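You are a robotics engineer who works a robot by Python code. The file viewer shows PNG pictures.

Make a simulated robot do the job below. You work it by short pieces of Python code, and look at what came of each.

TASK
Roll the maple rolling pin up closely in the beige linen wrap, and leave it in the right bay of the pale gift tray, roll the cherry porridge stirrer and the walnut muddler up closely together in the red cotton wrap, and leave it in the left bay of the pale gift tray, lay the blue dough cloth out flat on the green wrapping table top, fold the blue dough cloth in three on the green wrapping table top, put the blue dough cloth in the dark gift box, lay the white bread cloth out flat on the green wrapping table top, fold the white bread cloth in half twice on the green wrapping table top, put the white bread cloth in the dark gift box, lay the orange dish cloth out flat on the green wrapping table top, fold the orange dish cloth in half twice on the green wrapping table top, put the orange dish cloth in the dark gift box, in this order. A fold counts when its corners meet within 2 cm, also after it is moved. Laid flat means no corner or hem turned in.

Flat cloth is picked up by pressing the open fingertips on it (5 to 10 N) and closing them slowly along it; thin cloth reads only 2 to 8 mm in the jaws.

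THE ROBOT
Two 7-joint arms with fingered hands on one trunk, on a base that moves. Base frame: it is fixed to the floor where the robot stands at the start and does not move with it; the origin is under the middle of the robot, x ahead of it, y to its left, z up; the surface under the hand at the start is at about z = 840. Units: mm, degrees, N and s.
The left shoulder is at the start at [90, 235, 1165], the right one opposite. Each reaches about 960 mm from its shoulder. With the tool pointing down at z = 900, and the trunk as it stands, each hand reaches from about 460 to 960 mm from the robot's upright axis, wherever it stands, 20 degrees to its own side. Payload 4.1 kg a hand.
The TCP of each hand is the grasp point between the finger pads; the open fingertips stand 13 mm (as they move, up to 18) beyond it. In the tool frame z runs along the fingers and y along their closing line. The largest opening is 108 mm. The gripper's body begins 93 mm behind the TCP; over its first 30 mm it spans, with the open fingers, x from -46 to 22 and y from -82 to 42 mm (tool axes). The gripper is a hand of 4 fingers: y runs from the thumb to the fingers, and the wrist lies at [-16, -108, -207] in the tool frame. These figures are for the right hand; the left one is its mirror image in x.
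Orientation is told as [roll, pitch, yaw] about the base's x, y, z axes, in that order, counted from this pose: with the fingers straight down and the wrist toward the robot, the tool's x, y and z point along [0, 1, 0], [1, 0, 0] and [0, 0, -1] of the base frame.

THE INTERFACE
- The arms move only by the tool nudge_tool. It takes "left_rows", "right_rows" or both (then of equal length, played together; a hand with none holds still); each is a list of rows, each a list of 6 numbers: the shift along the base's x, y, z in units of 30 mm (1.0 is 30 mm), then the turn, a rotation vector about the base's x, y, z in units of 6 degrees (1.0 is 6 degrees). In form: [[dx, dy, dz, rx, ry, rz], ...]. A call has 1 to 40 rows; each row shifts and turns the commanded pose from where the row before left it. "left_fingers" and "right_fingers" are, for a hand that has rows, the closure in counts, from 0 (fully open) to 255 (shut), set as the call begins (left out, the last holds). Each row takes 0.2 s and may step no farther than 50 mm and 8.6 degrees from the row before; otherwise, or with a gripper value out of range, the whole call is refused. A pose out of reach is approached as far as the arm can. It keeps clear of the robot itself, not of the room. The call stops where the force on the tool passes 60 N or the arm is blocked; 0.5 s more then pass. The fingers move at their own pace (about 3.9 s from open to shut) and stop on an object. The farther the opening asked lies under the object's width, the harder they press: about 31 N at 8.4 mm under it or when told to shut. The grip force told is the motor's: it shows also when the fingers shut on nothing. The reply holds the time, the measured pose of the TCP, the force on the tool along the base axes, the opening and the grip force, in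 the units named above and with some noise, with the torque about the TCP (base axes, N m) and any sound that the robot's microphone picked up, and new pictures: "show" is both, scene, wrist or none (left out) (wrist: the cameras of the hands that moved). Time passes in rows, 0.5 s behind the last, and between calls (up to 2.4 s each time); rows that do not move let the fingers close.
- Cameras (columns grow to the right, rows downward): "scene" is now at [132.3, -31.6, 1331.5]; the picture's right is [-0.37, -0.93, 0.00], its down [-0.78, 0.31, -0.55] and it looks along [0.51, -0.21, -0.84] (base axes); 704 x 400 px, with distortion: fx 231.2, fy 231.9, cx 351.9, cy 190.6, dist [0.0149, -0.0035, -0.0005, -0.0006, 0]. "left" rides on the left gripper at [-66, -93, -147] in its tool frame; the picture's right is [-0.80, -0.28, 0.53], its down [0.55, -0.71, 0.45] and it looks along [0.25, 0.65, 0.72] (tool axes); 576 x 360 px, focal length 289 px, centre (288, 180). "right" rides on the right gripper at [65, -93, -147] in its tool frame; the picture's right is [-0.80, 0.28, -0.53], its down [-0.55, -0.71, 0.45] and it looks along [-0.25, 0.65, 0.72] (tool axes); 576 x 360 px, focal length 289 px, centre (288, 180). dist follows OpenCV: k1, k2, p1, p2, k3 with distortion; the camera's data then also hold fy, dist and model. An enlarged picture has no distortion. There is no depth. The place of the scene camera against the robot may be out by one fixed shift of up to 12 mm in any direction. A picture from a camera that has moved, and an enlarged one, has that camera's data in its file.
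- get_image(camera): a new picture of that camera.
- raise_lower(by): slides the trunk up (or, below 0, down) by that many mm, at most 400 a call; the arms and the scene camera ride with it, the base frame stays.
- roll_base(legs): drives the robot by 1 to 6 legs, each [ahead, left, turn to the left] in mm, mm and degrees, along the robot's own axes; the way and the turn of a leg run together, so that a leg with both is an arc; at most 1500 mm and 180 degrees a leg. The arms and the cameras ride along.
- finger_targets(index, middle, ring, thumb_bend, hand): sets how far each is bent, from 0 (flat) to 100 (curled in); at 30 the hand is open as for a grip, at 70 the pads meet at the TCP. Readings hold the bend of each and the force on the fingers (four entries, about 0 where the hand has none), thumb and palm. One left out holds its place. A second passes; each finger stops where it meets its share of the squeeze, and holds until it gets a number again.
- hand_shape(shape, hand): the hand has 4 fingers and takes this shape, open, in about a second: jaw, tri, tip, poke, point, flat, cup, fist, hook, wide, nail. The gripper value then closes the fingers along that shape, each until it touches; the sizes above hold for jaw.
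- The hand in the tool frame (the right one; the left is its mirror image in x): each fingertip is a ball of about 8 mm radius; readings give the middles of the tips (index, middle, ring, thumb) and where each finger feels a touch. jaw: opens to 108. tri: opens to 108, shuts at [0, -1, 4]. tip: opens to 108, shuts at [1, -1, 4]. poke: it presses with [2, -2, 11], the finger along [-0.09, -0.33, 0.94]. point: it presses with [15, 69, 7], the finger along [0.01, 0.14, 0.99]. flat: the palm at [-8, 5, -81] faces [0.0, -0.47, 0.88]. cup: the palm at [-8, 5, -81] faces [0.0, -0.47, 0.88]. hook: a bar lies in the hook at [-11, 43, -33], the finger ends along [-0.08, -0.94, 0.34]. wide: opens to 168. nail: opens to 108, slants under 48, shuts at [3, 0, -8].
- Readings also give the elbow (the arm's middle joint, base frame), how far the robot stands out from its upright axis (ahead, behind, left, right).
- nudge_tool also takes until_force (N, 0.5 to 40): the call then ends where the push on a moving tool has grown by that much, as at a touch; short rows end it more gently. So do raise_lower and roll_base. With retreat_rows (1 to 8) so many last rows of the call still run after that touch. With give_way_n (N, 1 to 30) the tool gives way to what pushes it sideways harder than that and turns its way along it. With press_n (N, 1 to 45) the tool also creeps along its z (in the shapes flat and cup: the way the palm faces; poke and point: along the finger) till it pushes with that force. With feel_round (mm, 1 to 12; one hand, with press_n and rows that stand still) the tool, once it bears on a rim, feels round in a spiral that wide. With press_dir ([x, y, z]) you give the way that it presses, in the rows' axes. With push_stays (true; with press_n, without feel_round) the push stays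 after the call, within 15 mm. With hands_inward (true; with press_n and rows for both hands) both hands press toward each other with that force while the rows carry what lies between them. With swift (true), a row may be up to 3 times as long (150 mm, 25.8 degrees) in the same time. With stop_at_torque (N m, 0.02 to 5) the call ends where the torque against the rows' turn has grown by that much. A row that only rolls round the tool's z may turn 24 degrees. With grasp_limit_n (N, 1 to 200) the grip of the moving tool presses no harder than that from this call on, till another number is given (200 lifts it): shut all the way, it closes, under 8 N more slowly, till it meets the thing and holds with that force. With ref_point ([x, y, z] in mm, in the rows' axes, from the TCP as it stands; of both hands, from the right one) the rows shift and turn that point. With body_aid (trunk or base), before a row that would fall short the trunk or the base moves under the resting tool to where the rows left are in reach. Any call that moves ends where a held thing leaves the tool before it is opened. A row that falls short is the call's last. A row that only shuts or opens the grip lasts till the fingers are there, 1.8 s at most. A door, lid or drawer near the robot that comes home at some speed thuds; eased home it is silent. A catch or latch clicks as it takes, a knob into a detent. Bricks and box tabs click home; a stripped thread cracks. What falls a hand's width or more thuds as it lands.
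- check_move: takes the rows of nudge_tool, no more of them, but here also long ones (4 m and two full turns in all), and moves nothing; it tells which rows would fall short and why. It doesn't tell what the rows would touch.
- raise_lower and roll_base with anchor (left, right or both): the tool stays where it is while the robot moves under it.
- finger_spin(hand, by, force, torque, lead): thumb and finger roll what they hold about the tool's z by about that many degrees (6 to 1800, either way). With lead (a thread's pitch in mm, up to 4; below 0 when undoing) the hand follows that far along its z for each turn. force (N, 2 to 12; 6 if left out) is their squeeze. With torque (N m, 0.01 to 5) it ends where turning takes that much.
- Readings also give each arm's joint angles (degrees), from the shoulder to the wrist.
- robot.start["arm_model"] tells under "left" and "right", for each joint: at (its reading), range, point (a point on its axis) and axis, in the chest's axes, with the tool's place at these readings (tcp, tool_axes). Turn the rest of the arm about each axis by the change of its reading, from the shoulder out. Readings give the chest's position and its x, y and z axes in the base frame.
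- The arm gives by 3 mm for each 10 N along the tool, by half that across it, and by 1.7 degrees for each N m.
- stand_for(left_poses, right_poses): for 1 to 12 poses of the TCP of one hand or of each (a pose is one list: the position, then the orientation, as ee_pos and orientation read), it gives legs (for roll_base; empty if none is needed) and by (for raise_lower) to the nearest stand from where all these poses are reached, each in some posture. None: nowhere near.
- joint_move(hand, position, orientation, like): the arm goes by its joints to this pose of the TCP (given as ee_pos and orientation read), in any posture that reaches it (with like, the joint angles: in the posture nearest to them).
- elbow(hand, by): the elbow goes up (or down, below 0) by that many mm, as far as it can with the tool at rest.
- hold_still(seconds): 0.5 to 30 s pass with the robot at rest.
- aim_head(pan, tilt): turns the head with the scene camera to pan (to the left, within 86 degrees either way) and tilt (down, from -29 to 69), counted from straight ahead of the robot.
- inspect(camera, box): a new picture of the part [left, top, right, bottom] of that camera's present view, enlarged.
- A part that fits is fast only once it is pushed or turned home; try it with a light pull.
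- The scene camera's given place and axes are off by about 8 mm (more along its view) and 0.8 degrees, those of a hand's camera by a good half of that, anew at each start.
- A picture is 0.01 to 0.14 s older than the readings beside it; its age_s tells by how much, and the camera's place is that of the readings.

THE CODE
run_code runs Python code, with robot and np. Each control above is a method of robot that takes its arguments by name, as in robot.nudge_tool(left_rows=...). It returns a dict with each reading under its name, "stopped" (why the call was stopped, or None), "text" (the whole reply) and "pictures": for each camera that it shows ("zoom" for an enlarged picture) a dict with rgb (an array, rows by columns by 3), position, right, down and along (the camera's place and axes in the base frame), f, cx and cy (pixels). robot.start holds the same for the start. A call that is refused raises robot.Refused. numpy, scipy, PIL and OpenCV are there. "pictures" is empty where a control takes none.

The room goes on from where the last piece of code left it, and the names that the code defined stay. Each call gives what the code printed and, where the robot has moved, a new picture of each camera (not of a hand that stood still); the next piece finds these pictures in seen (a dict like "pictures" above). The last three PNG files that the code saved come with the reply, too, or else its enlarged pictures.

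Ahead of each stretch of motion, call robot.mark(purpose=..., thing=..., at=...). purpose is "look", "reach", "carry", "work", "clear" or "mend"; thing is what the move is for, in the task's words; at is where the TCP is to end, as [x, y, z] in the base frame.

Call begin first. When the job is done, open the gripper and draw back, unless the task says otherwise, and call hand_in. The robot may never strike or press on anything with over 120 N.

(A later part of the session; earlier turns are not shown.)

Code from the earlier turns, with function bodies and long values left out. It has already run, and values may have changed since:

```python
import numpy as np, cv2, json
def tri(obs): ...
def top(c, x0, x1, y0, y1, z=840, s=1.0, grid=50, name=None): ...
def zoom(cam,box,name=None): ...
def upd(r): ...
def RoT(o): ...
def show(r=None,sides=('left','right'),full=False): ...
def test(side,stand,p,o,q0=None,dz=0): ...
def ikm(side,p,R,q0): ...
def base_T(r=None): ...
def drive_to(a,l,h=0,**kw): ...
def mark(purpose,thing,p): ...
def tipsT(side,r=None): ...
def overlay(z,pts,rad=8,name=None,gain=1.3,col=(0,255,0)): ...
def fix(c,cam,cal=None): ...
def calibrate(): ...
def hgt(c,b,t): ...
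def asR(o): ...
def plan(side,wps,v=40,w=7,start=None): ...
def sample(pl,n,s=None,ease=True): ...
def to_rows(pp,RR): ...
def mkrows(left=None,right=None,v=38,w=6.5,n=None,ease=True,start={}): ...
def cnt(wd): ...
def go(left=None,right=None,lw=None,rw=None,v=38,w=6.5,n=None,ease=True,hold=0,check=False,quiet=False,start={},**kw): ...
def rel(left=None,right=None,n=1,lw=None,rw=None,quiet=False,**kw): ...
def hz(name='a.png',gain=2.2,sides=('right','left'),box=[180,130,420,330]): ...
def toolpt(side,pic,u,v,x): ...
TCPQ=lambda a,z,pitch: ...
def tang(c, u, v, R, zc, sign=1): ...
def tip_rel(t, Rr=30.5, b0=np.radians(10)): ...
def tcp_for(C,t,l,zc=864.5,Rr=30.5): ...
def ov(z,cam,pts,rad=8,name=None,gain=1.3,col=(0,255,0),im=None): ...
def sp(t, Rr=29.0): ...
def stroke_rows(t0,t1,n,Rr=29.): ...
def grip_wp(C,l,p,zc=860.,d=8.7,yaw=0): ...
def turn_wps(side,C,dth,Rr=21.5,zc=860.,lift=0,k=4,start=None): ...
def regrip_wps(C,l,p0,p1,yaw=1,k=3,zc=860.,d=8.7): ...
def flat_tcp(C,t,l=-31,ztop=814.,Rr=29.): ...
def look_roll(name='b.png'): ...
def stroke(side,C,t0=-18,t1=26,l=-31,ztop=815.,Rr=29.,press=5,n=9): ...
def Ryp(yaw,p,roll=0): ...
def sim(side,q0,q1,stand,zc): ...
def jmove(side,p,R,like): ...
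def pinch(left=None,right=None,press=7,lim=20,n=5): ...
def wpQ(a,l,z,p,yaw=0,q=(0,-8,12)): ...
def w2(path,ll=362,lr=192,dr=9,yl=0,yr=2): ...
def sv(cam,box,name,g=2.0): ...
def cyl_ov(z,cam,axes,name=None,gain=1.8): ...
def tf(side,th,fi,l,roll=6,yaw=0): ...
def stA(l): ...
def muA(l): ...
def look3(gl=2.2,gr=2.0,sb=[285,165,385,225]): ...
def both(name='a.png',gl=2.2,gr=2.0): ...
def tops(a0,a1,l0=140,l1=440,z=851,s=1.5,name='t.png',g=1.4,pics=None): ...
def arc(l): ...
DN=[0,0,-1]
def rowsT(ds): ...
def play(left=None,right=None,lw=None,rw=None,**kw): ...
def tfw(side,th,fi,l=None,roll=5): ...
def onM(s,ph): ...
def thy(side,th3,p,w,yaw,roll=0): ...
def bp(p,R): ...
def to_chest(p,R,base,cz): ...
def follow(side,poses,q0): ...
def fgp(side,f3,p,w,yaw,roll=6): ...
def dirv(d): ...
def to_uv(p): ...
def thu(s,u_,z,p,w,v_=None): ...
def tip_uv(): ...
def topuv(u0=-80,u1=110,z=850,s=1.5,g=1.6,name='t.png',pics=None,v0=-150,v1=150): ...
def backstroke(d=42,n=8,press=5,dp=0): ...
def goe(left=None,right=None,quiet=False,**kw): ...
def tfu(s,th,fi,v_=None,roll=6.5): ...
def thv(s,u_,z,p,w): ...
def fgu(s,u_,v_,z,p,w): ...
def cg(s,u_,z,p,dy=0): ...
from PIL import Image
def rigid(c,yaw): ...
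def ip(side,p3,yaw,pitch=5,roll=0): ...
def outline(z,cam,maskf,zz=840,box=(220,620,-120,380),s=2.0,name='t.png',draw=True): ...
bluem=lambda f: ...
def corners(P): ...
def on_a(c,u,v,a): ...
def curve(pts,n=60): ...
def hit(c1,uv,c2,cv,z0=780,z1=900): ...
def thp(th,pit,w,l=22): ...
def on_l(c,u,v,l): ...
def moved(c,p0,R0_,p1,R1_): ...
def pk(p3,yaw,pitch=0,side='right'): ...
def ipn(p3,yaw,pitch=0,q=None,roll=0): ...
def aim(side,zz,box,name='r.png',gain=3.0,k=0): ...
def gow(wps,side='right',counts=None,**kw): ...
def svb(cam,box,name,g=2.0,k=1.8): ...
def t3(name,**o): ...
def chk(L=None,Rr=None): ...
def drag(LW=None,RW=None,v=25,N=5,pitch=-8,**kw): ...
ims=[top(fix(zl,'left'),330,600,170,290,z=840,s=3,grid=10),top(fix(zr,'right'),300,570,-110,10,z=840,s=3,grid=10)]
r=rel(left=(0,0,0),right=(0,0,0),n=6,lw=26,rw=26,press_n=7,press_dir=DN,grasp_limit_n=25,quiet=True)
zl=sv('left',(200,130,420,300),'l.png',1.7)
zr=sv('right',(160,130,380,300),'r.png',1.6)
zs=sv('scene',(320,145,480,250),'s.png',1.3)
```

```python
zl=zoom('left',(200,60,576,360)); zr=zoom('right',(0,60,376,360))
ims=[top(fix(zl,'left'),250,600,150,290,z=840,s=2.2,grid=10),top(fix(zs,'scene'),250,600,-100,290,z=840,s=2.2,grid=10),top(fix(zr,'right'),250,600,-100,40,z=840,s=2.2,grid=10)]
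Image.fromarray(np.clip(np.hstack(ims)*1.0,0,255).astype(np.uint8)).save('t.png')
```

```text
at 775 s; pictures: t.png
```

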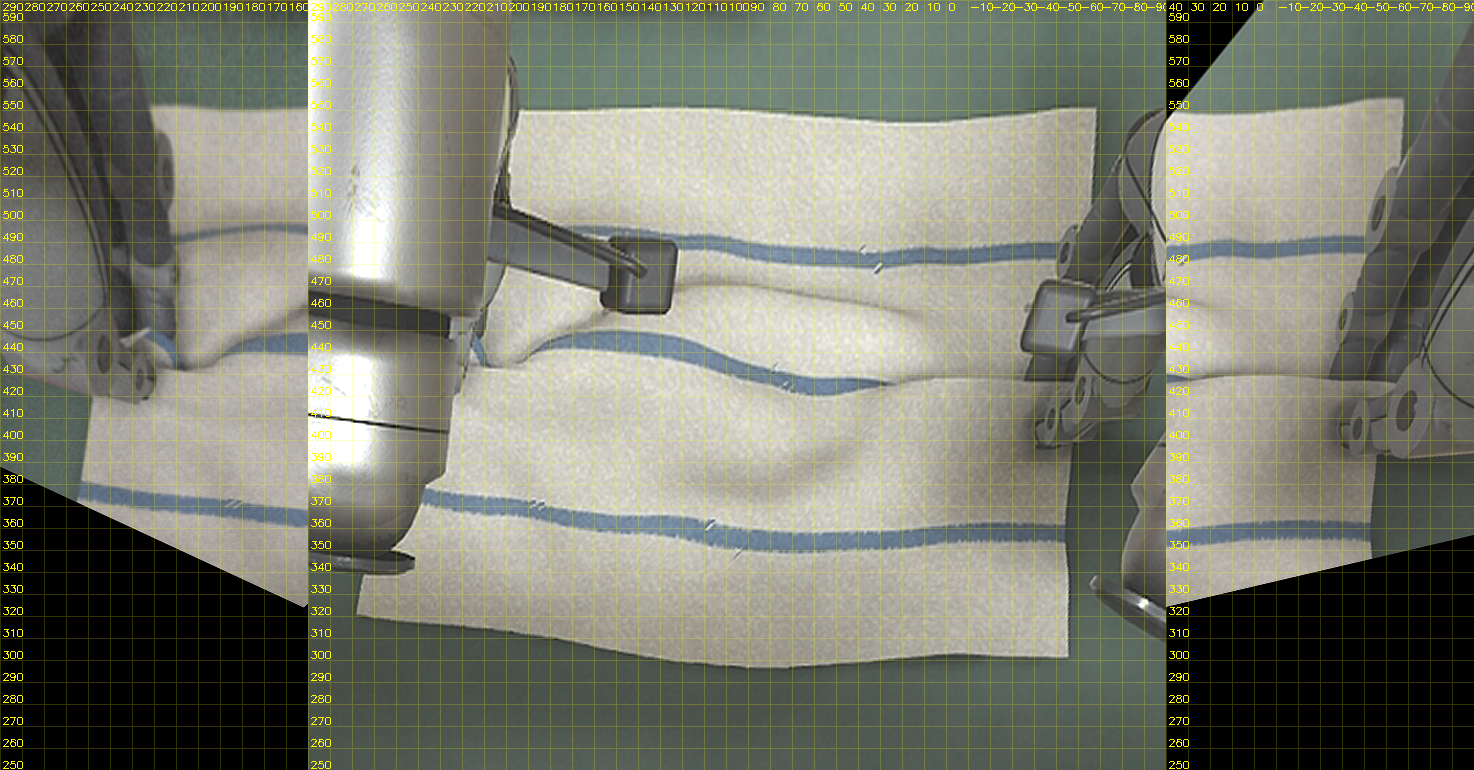

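```python
mark('mend','white bread cloth',(428,-46,858))
r=play(right=[(1,0,4),(3,0,3),(4,0,0),(4,0,0),(4,0,0),(0,0,0)],rw=52); show(r,['right'],full=True)
def chk_flat(a0=250,a1=600,l0=-100,l1=290,s=2.2):
    global zs,zr,zl
    zs=zoom('scene',(320,145,480,250)); zr=zoom('right',(0,60,376,360))
    ims=[top(fix(zs,'scene'),a0,a1,l0,l1,z=840,s=s,grid=10),top(fix(zr,'right'),a0,a1,l0,l0+140,z=840,s=s,grid=10)]
    Image.fromarray(np.hstack(ims)).save('t.png')
chk_flat()
```

```text
right pos [426.3 -45.5 854.7] ori [-0.4 -1.1 -6. ] F [-1.  -0.5  0.7] w 52.0 gf 0.1 ff [0.1, 0.0, 0.0, 0.0, 0.0, 0.0]
   q [30.2, 54.5, -50.7, 114.5, 21.4, -71.6, 68.9] elbow [  61. -279. 1055.] tips [[460.6, -39.6, 851.2], [458.7, -59.0, 851.2], [457.8, -75.7, 855.3], [392.1, -44.7, 851.5]]
  | right joints allow a turn about the tool's z of: [60.0, -230.0]
  | stops so far: 1
at 777 s; pictures: scene, right, t.png
```

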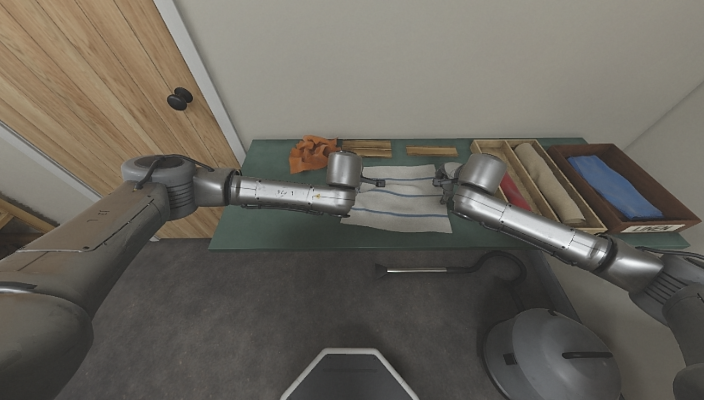

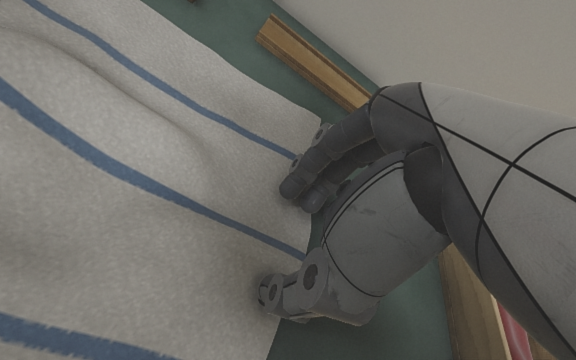

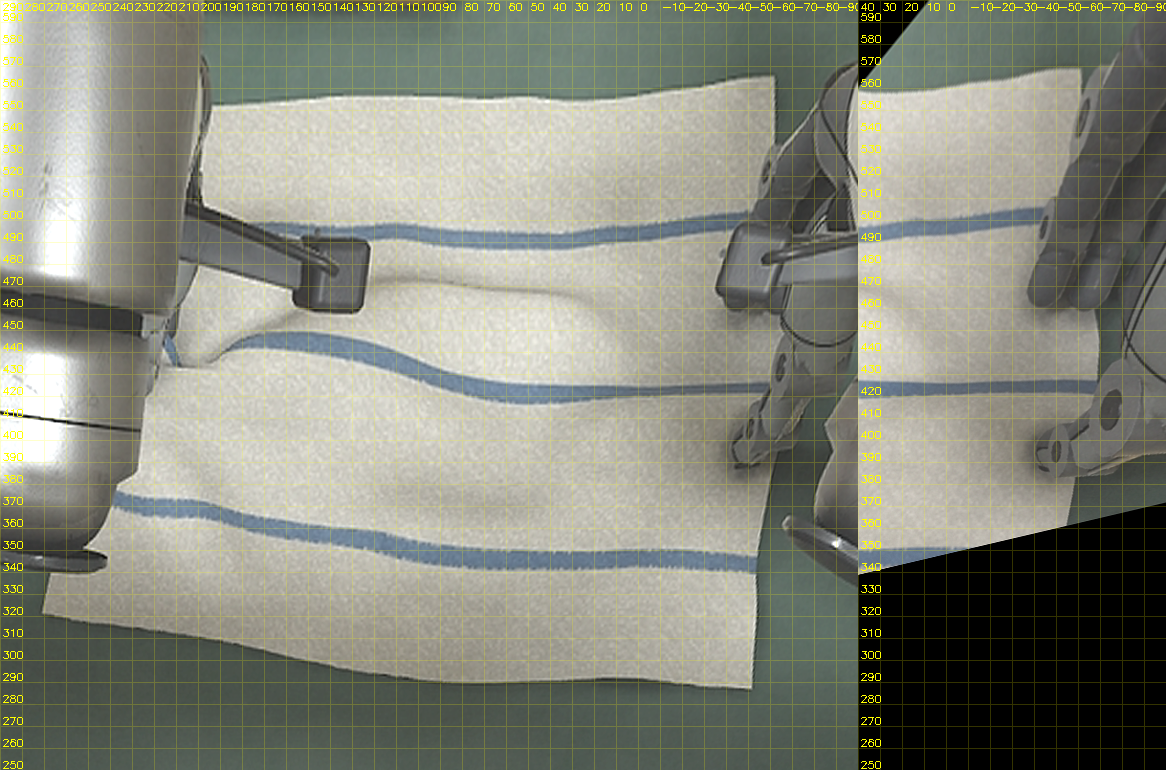

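```python
mark('work','white bread cloth',(440,-46,852))
r=rel(right=(1.5,0,-1.5),n=3,press_n=7,press_dir=DN,quiet=True)
r=play(right=[(2.7,-.3,0)]*3+[(0,0,0)],rw=36,press_n=7,press_dir=DN); show(r,['right'],full=True)
chk_flat()
```

```text
right pos [435.5 -46.7 853.7] ori [-0.4 -0.8 -5.9] F [-2.7 -1.9  5.4] w 39.0 gf 19.6 ff [0.0, 0.0, 0.1, 0.1, 0.0, 0.1]
   q [31.1, 53.8, -50.7, 112.5, 22.4, -71.0, 67.9] elbow [  67. -275. 1055.] tips [[461.4, -40.2, 850.6], [459.7, -59.3, 849.8], [459.2, -75.9, 854.4], [406.4, -46.0, 850.1]]
  | right joints allow a turn about the tool's z of: [60.0, -230.0]
  | stops so far: 1
at 780 s; pictures: scene, right, t.png
```

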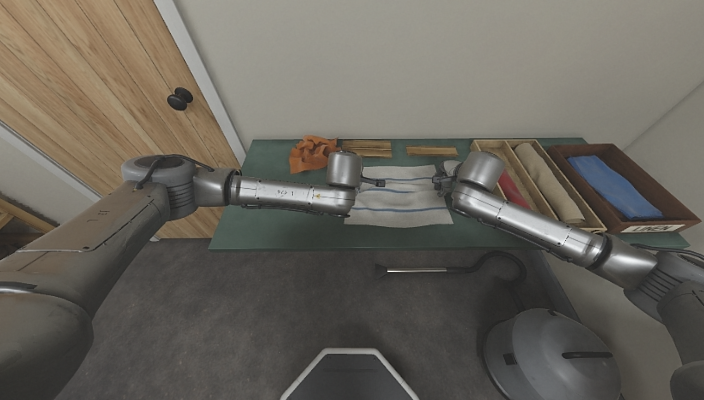

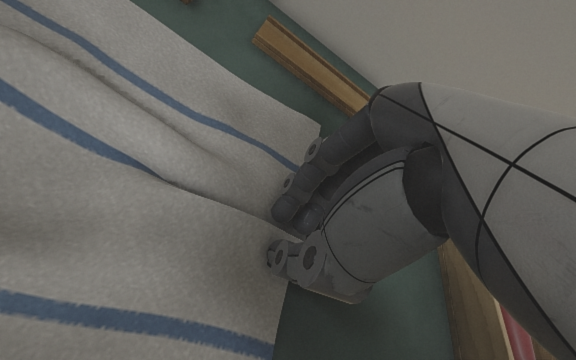

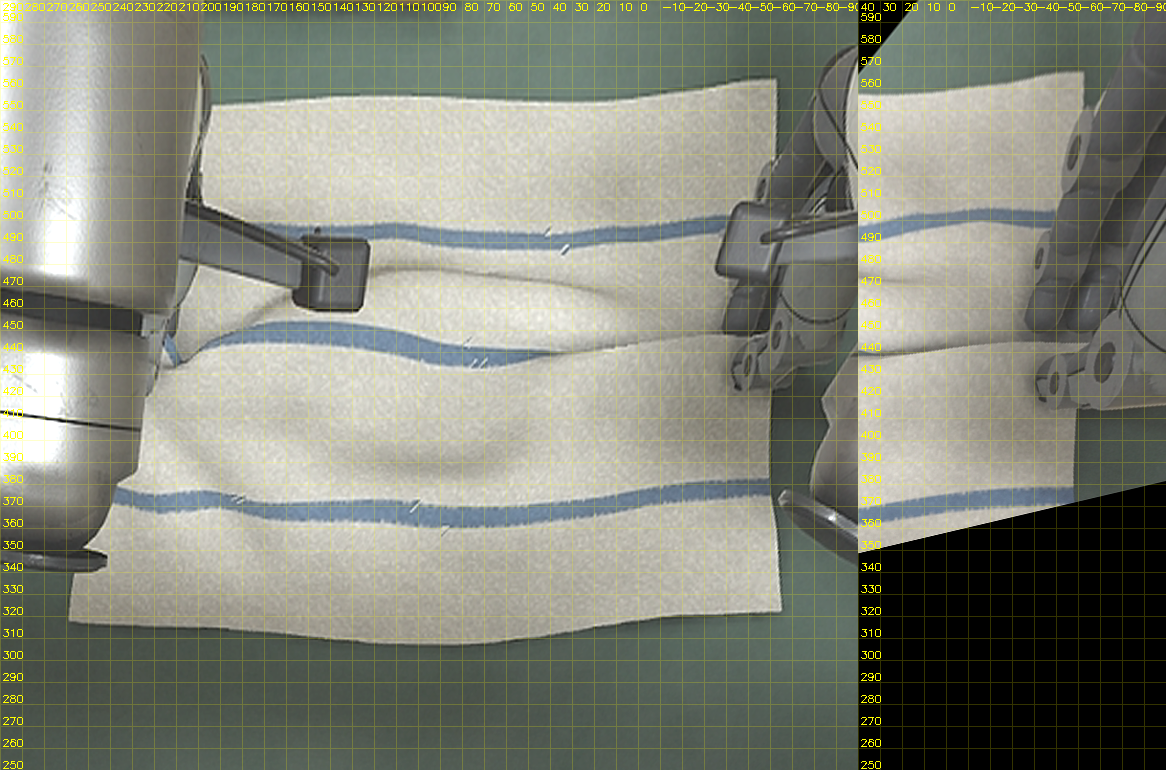

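```python
r=upd(robot.hold_still(seconds=0.5)); show(r,full=True); print(r['left_bend'],r['right_bend'])
zr=svb('right',(200,150,380,300),'r.png',1.6,1.5)
```

```text
left pos [436.  225.9 852.7] ori [ 0.  -0.8 -5.8] F [-0.6  0.4  9.8] w 15.1 gf 0.6 ff [0.0, 0.0, 0.0, 0.0, 0.5, 0.0]
   q [62.1, 30.1, -84.5, 103.2, 25.0, -75.7, 91.7] elbow [ 235.  580. 1104.] tips [[446.4, 217.1, 850.1], [450.0, 235.0, 850.1], [447.3, 252.1, 853.1], [421.6, 227.2, 850.9]]
right pos [436.3 -46.6 852.8] ori [-0.4 -1.2 -5.9] F [ 0.9 -0.7  5.3] w 19.0 gf 0.7 ff [0.0, 0.0, 0.1, 0.1, 0.1, 0.1]
   q [30.9, 53.8, -50.7, 112.5, 21.8, -70.7, 68.1] elbow [  66. -275. 1054.] tips [[449.8, -40.8, 848.9], [449.8, -57.6, 849.6], [443.2, -75.0, 853.8], [421.6, -45.8, 850.5]]
  | stops so far: 1
[69.0, 66.0, 69.0, 64.0] [67.0, 65.0, 69.0, 62.0]
at 781 s; pictures: scene, r.png
```

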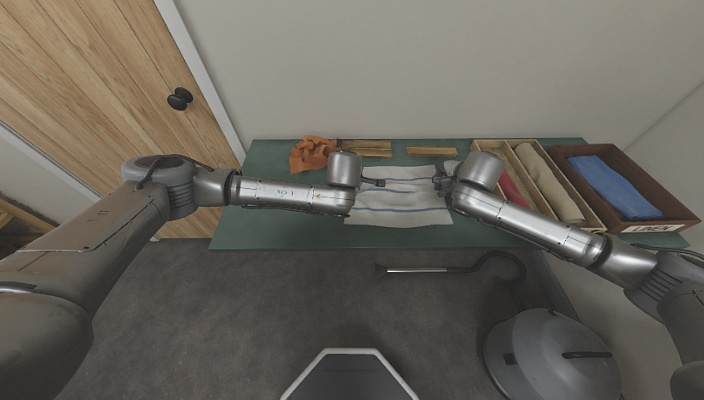

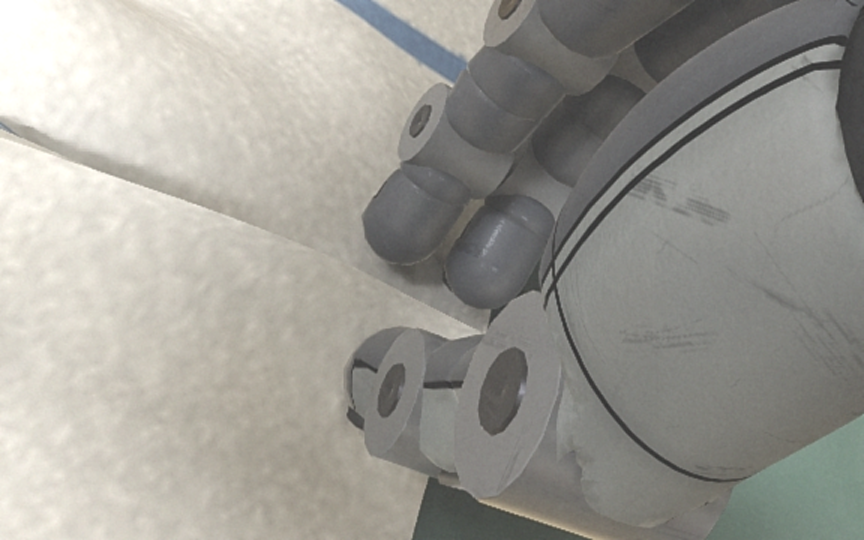

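```python
r=play(right=[(3,-.3,0)]*5,press_n=5,press_dir=DN); show(r,['right'],full=True)
chk_flat()
```

```text
right pos [449.9 -47.5 853.7] ori [-0.4 -0.9 -6. ] F [-2.3 -1.3  6.1] w 18.7 gf 0.6 ff [0.1, 0.1, 0.1, 0.0, 0.0, 0.1]
   q [32.4, 52.9, -50.6, 110.0, 23.2, -70.1, 66.9] elbow [  75. -270. 1056.] tips [[464.7, -40.7, 849.6], [462.7, -59.2, 849.9], [456.7, -75.9, 854.6], [430.5, -46.6, 850.7]]
  | right joints allow a turn about the tool's z of: [110.0, -220.0]
  | stops so far: 1
at 782 s; pictures: scene, right, t.png
```

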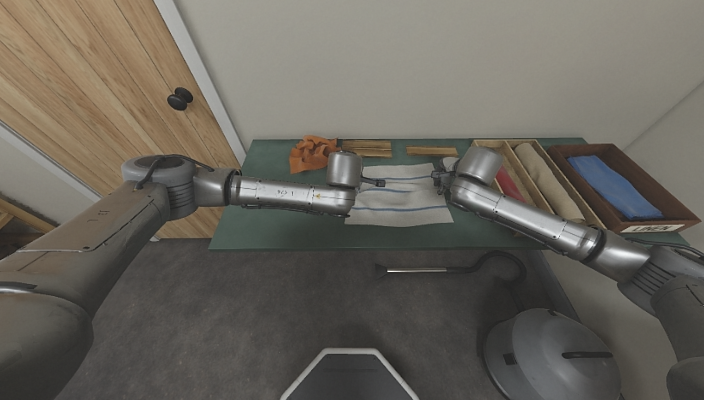

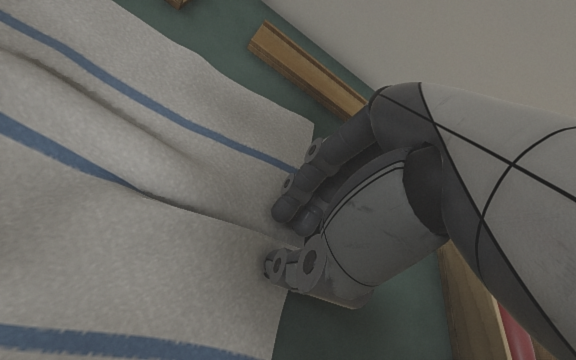

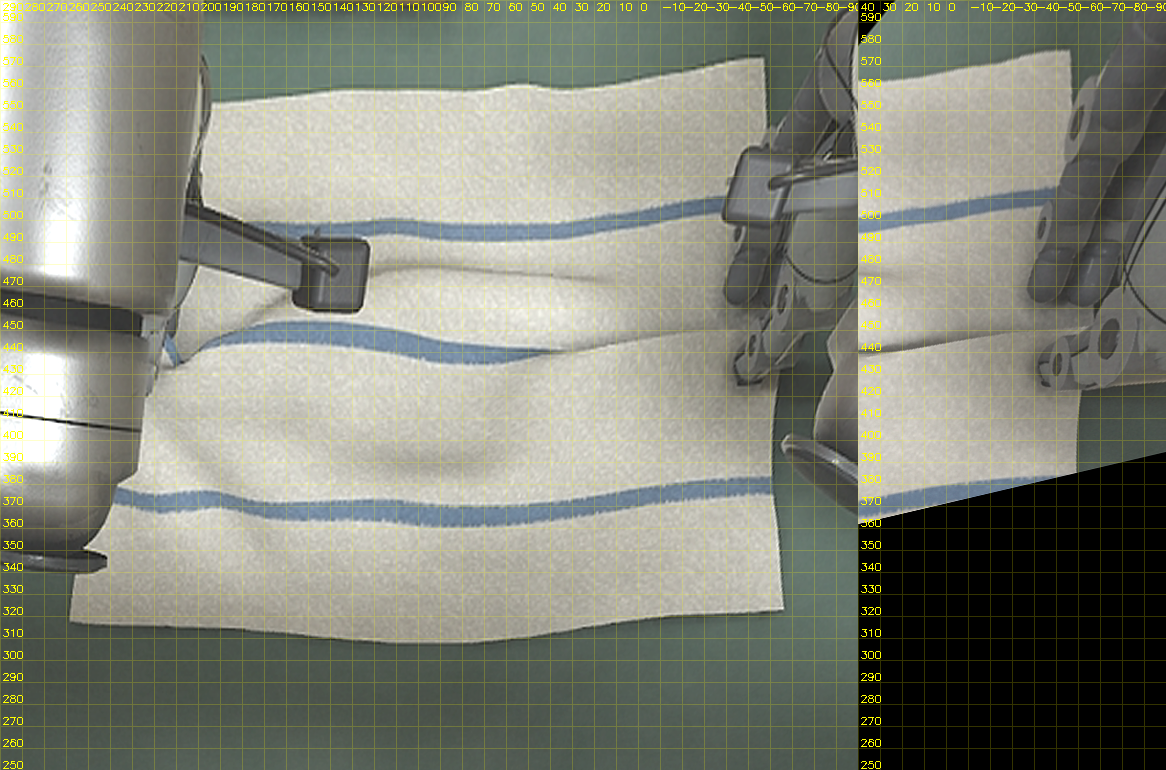

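```python
r=play(left=[(0,0,0)]*6,right=[(1.5,0,0)]*2+[(0,0,0)]*4,lw=0,rw=0,press_n=7,press_dir=DN,grasp_limit_n=25); show(r,full=True)
chk_flat()
```

```text
left pos [435.7 225.2 852.6] ori [-0.1 -0.8 -5.8] F [-1.4  0.8  7.6] w 5.5 gf 24.8 ff [0.1, 0.0, 0.0, 0.0, 0.0, 0.1]
   q [62.1, 30.0, -84.5, 103.1, 24.9, -75.6, 91.7] elbow [ 234.  580. 1103.] tips [[444.2, 221.7, 850.2], [444.3, 234.1, 849.2], [443.1, 251.4, 852.5], [429.6, 224.3, 851.7]]
right pos [454.6 -46.6 853.9] ori [-0.1 -1.3 -5.9] F [-1.9 -0.2  7.7] w 4.7 gf 24.9 ff [0.0, 0.0, 0.0, 0.0, 0.1, 0.0]
   q [32.7, 52.6, -50.5, 109.2, 23.1, -69.5, 66.6] elbow [  76. -268. 1055.] tips [[463.7, -46.3, 850.0], [459.6, -57.0, 850.4], [453.6, -74.3, 853.9], [451.7, -44.4, 854.4]]
  | left joints allow a turn about the tool's z of: [60.0, -100.0]
  | right joints allow a turn about the tool's z of: [110.0, -220.0]
  | stops so far: 1
at 784 s; pictures: scene, right, left, t.png
```

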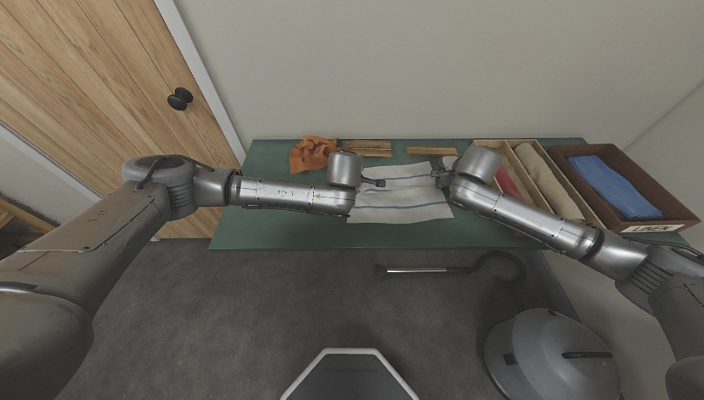

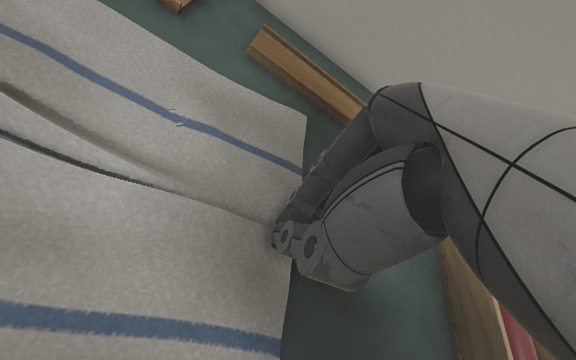

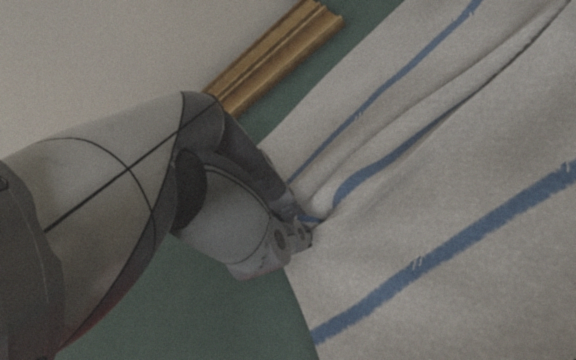

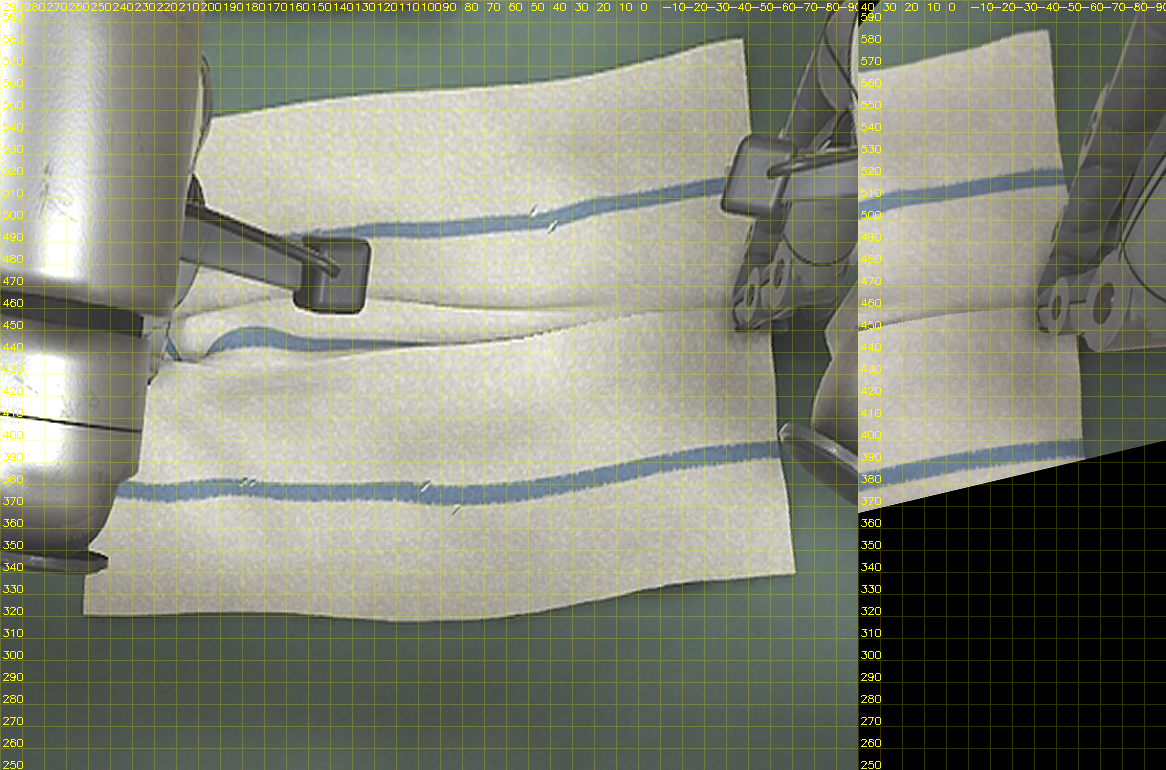

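```python
r=play(left=[(0,0,5),(0,0,7),(0,0,8),(0,0,8),(0,0,7)],right=[(0,0,5),(-1,0,7),(-2,0,8),(-2,0,8),(-2,0,7)]); show(r,full=True)
zs=sv('scene',(320,145,480,250),'s.png',1.3)
```

```text
left pos [435.5 226.4 884.9] ori [ 0.1 -0.6 -5.7] F [-0.4  0.8  1.8] w 4.9 gf 25.3 ff [0.1, 0.0, 0.0, 0.0, 0.1, 0.0]
   q [64.0, 31.4, -82.2, 106.7, 27.8, -78.9, 90.8] elbow [ 240.  584. 1119.] tips [[443.9, 223.0, 882.5], [444.1, 235.3, 881.5], [441.2, 253.0, 885.2], [429.4, 225.5, 884.0]]
right pos [446.4 -47.5 885. ] ori [-0.2 -1.1 -5.9] F [-0.2 -0.8 -0.1] w 3.9 gf 24.8 ff [0.0, 0.1, 0.0, 0.1, 0.0, 0.0]
   q [33.5, 54.8, -48.7, 114.1, 25.7, -73.5, 66.8] elbow [  77. -278. 1069.] tips [[455.6, -47.1, 881.1], [449.7, -59.0, 881.5], [445.5, -75.1, 885.0], [444.5, -45.4, 886.0]]
  | left joints allow a turn about the tool's z of: [70.0, -100.0]
  | right joints allow a turn about the tool's z of: [100.0, -230.0]
  | stops so far: 1
at 785 s; pictures: scene, right, left, s.png
```

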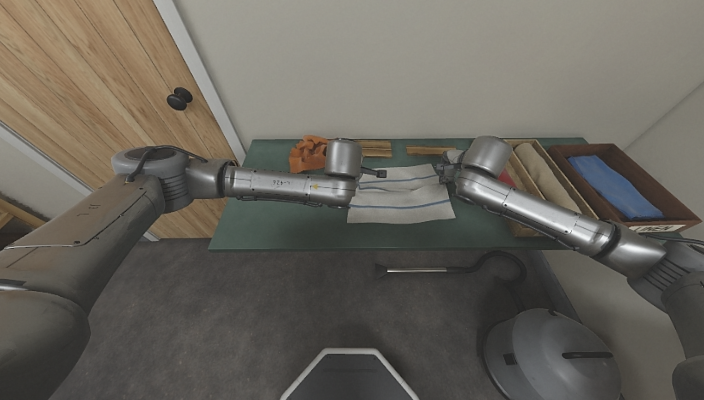

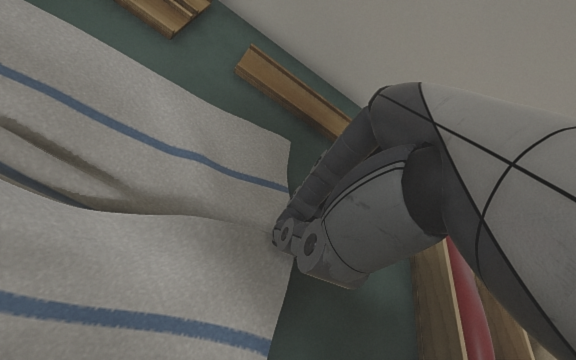

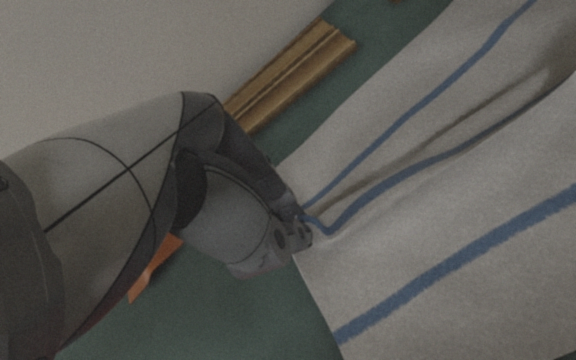

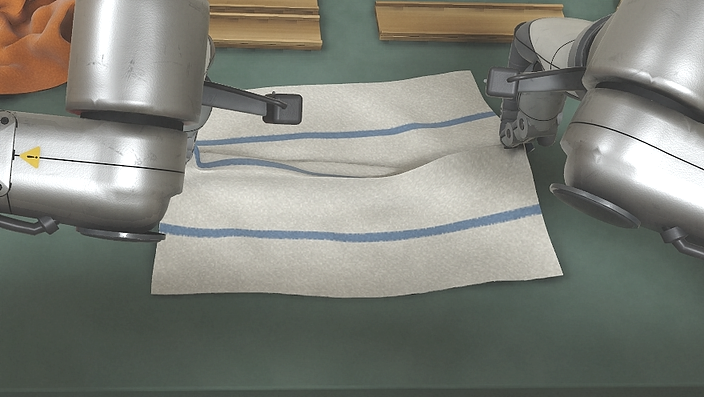

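```python
mark('work','white bread cloth',(440,233,1005))
r=go(left=[((438,232,925),Ryp(-4,-1)),((440,234,1005),Ryp(-2,0))],right=[((443,-54,925),Ryp(-3,-1)),((440,-56,1005),Ryp(0,0))],v=14); 
zs=sv('scene',(320,115,480,220),'s.png',1.3)
```

```text
left pos [ 440.1  232.9 1004.8] ori [-0.1  0.  -2.2] F [-1.7 -1.5  0.7] w 3.1 gf 25.3 ff [0.0, 0.0, 0.0, 0.0, 0.0, 0.0]
right pos [ 440.6  -56.  1004.5] ori [ 0.3 -0.2 -0.1] F [-1.   0.6 -0.7] w 0.0 gf 25.1 ff [0.1, 0.0, 0.0, 0.0, 0.1, 0.1]
  | left joints allow a turn about the tool's z of: [240.0, -90.0]
  | right joints allow a turn about the tool's z of: [110.0, -220.0]
  | stops so far: 1
at 789 s; pictures: scene, right, left, s.png
```

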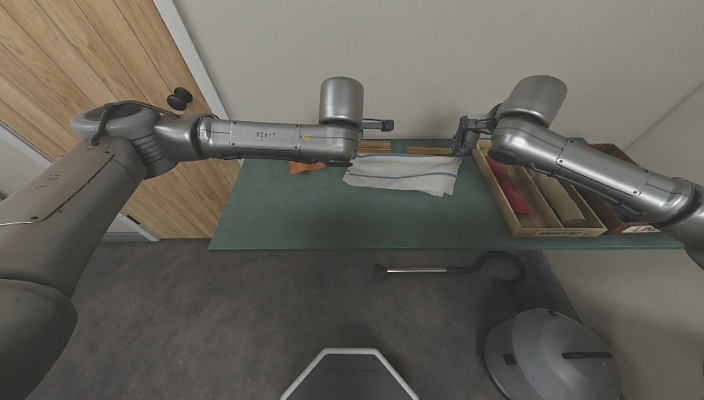

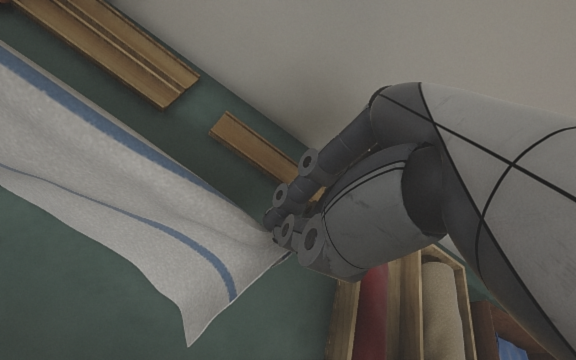

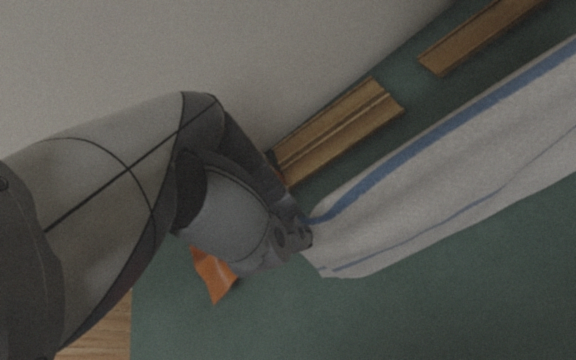

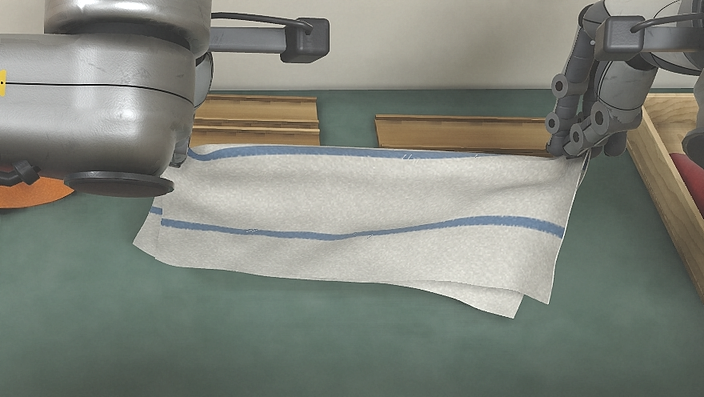

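```python
zs=svb('scene',(335,145,470,205),'s.png',1.3,1.5)
zr=svb('right',(120,190,330,360),'r.png',1.7,1.5)
zl=svb('left',(270,170,450,300),'l.png',2.0,1.5)
```

```text
at 789 s; pictures: s.png, r.png, l.png
```

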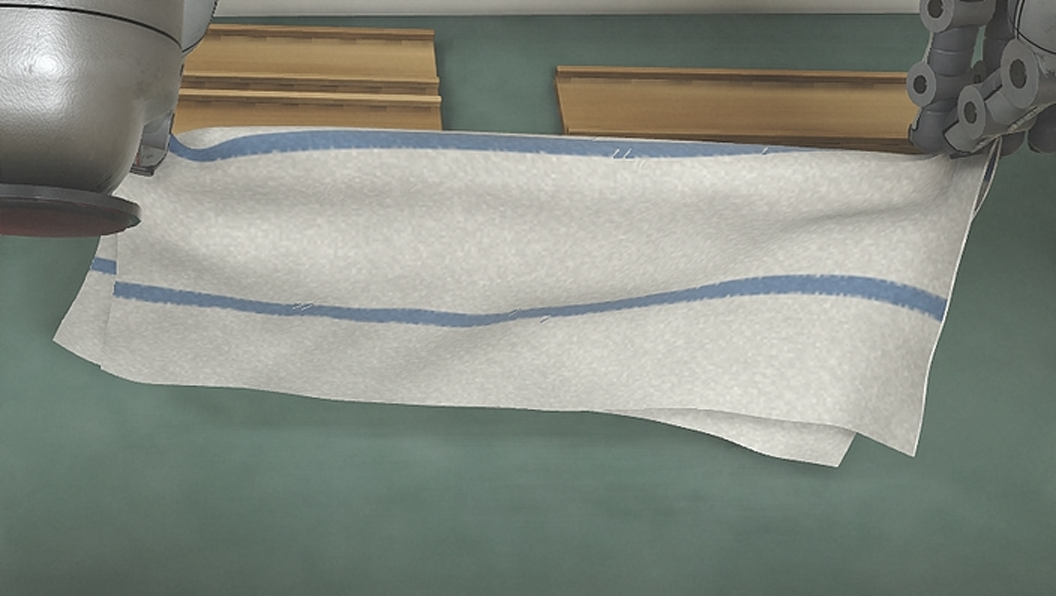

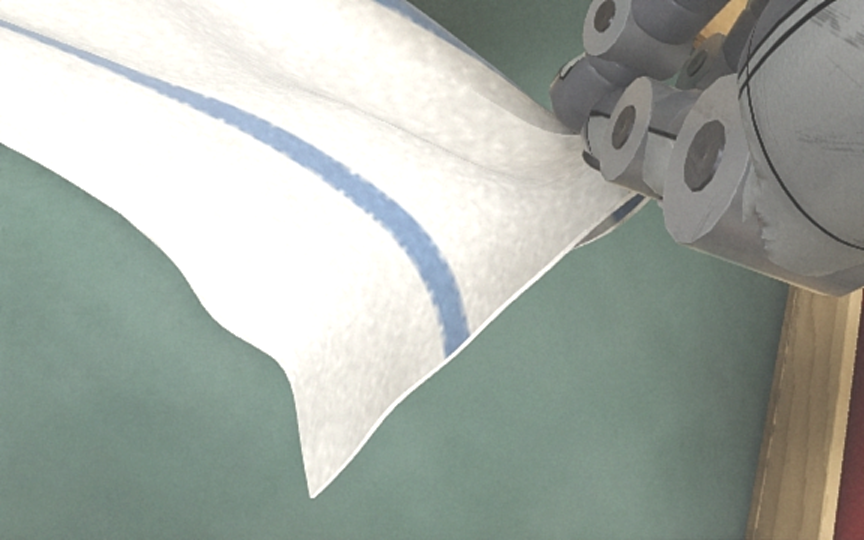

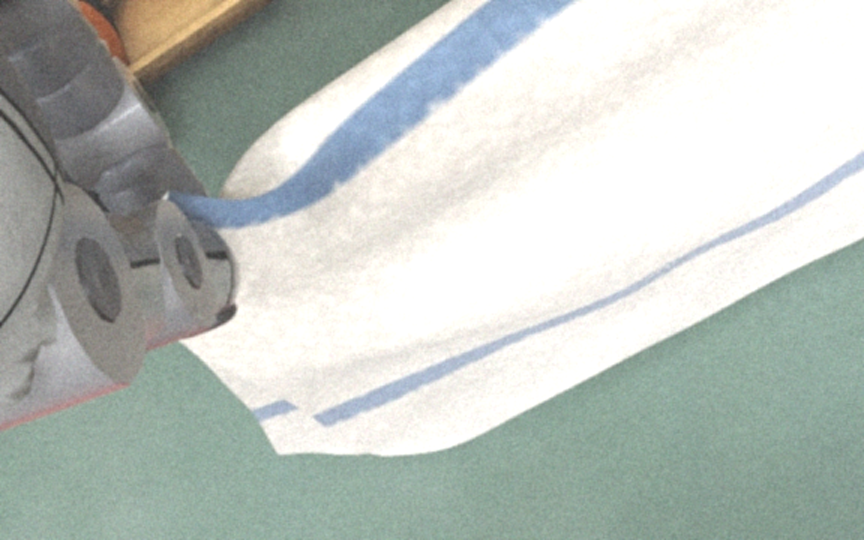

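```python
cs=fix(zs,'scene');cl=fix(zl,'left');cr=fix(zr,'right');k=1.5
def t3(name,**o):
    cams={'s':cs,'l':cl,'r':cr}
    P,e=tri([(cams[c],u/k,v/k) for c,(u,v) in o.items()]); print(name,P.round(1),[x.tolist() for x in e]); return P
t3('near R corner',s=(914,456),r=(313,497))
t3('near R stripe',s=(943,311),r=(457,345))
t3('near L stripe',s=(115,289),l=(319,421))
t3('far L stripe',s=(93,264),l=(256,414))
t3('far L corner',s=(53,340),l=(279,454))
t3('near L corner',s=(101,368),l=(352,455))
for a in (420,440,460,480): print(a,on_a(cs,837/k,466/k,a).round(1))
print(tipsT('left').round(1),tipsT('right').round(1))
```

```text
near R corner [378.9 -54.9 898.2] [[-2.0, -0.4], [1.9, 2.3]]
near R stripe [409.4 -58.2 944.9] [[-1.7, -0.3], [1.8, 2.1]]
near L stripe [432.8 241.9 931.2] [[0.7, 0.6], [-1.8, -0.2]]
far L stripe [436.7 250.  940.6] [[0.8, 0.7], [-2.0, -0.3]]
far L corner [449.3 267.9 884.6] [[-0.7, -0.6], [1.5, 0.2]]
near L corner [440.5 250.6 879.8] [[-4.1, -3.1], [9.0, 0.9]]
420 [420.  -55.8 838.1]
440 [440.  -68.8 812. ]
460 [460.  -81.7 785.9]
480 [480.  -94.7 759.8]
[[ 447.9  230.6  999.9]
 [ 447.6  243.1 1001.2]
 [ 444.1  259.7 1005. ]
 [ 433.6  230.5 1002.7]] [[ 445.6  -46.   999.7]
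 [ 442.   -68.6 1000.3]
 [ 440.1  -83.3 1004.5]
 [ 440.5  -53.9 1004. ]]
at 789 s; pictures: none, as the robot has not moved
```

```python
mark('mend','white bread cloth',(420,-48,860))
r=go(left=[((425,232,1003),Ryp(-2,0))],right=[((428,-55,990),Ryp(0,0)),((398,-53,962),Ryp(0,0))],v=10)
zs=svb('scene',(325,145,480,235),'s.png',1.3,1.3)
```

```text
left pos [ 425.1  231.9 1002.9] ori [-0.1  0.  -2.2] F [-1.1 -1.7  1.8] w 2.3 gf 25.1 ff [0.1, 0.1, 0.0, 0.0, 0.1, 0.0]
right pos [398.  -52.9 962. ] ori [-0.1  0.4  0.2] F [-0.1  0.4 -0.4] w 0.0 gf 24.4 ff [0.0, 0.1, 0.0, 0.1, 0.1, 0.1]
  | left joints allow a turn about the tool's z of: [240.0, -80.0]
  | right joints allow a turn about the tool's z of: [100.0, -230.0]
  | stops so far: 1
at 792 s; pictures: scene, right, left, s.png
```

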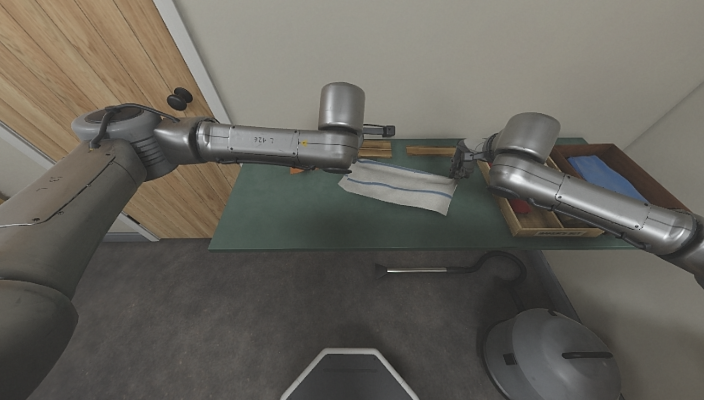

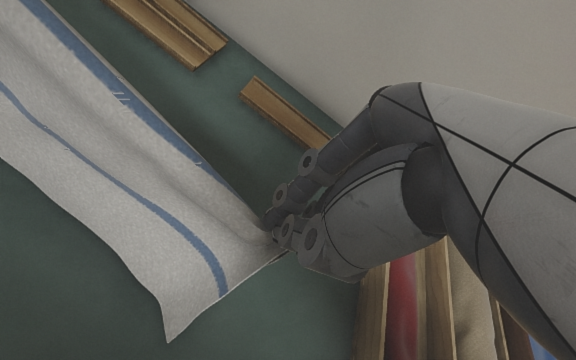

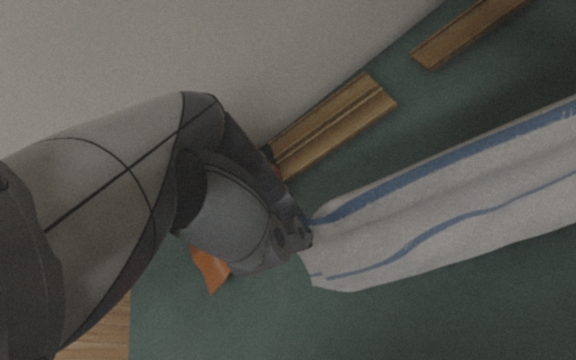

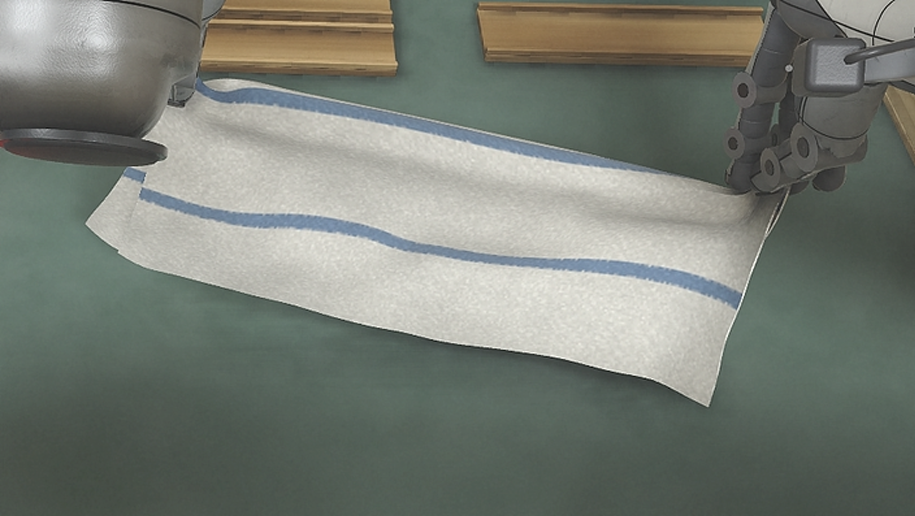

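```python
r=go(left=[((412,230,980),Ryp(-2,0))],right=[((385,-52,925),Ryp(0,0))],v=9)
zs=svb('scene',(325,145,480,245),'s.png',1.3,1.3)
```

```text
left pos [411.8 230.7 980.1] ori [ 0.   0.1 -1.7] F [-1.2 -2.2  2.3] w 2.3 gf 25.4 ff [0.1, 0.0, 0.0, 0.1, 0.0, 0.0]
right pos [385.2 -51.9 925.2] ori [0.  0.  0.2] F [-0.4  0.5  1.3] w 0.0 gf 25.2 ff [0.0, 0.1, 0.0, 0.0, 0.0, 0.1]
  | left joints allow a turn about the tool's z of: [250.0, -80.0]
  | right joints allow a turn about the tool's z of: [100.0, -240.0]
  | stops so far: 1
at 794 s; pictures: scene, right, left, s.png
```

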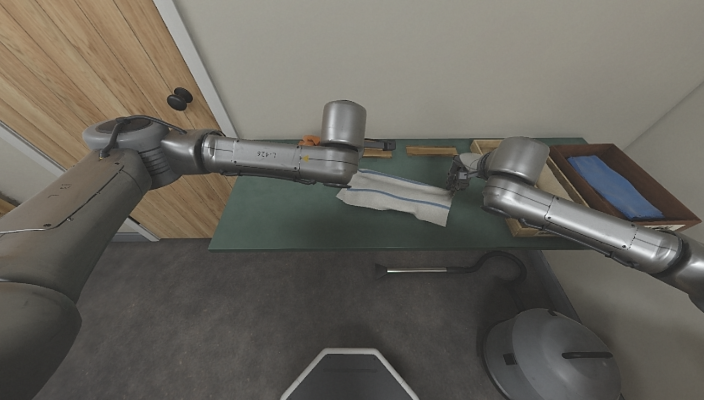

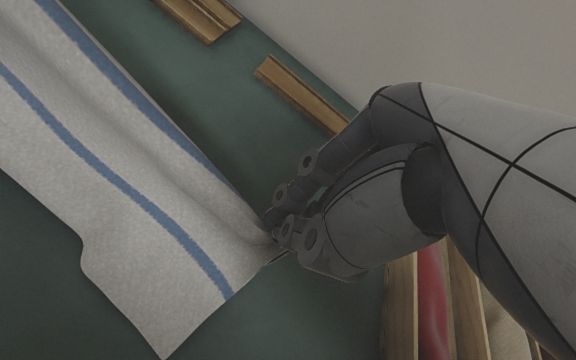

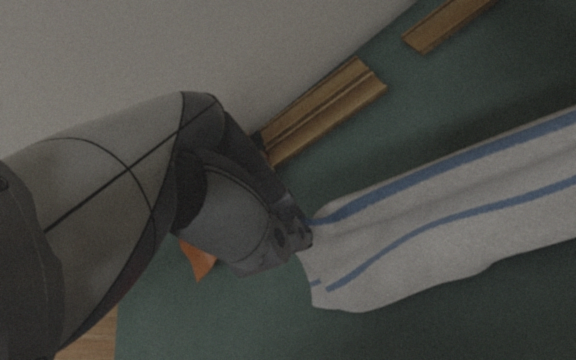

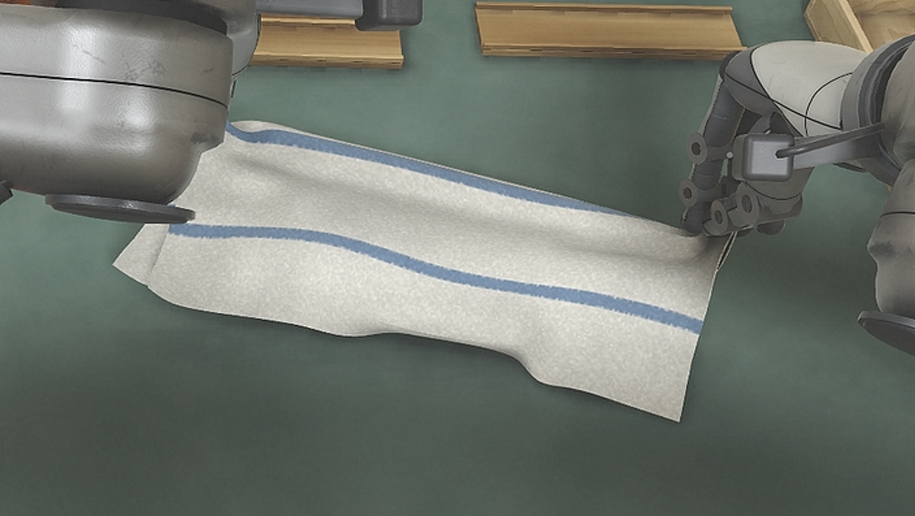

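```python
zr=svb('right',(230,200,360,300),'r.png',2.2,1.3)
zs=svb('scene',(425,165,480,230),'s.png',1.5,1.3)
```

```text
at 794 s; pictures: r.png, s.png
```

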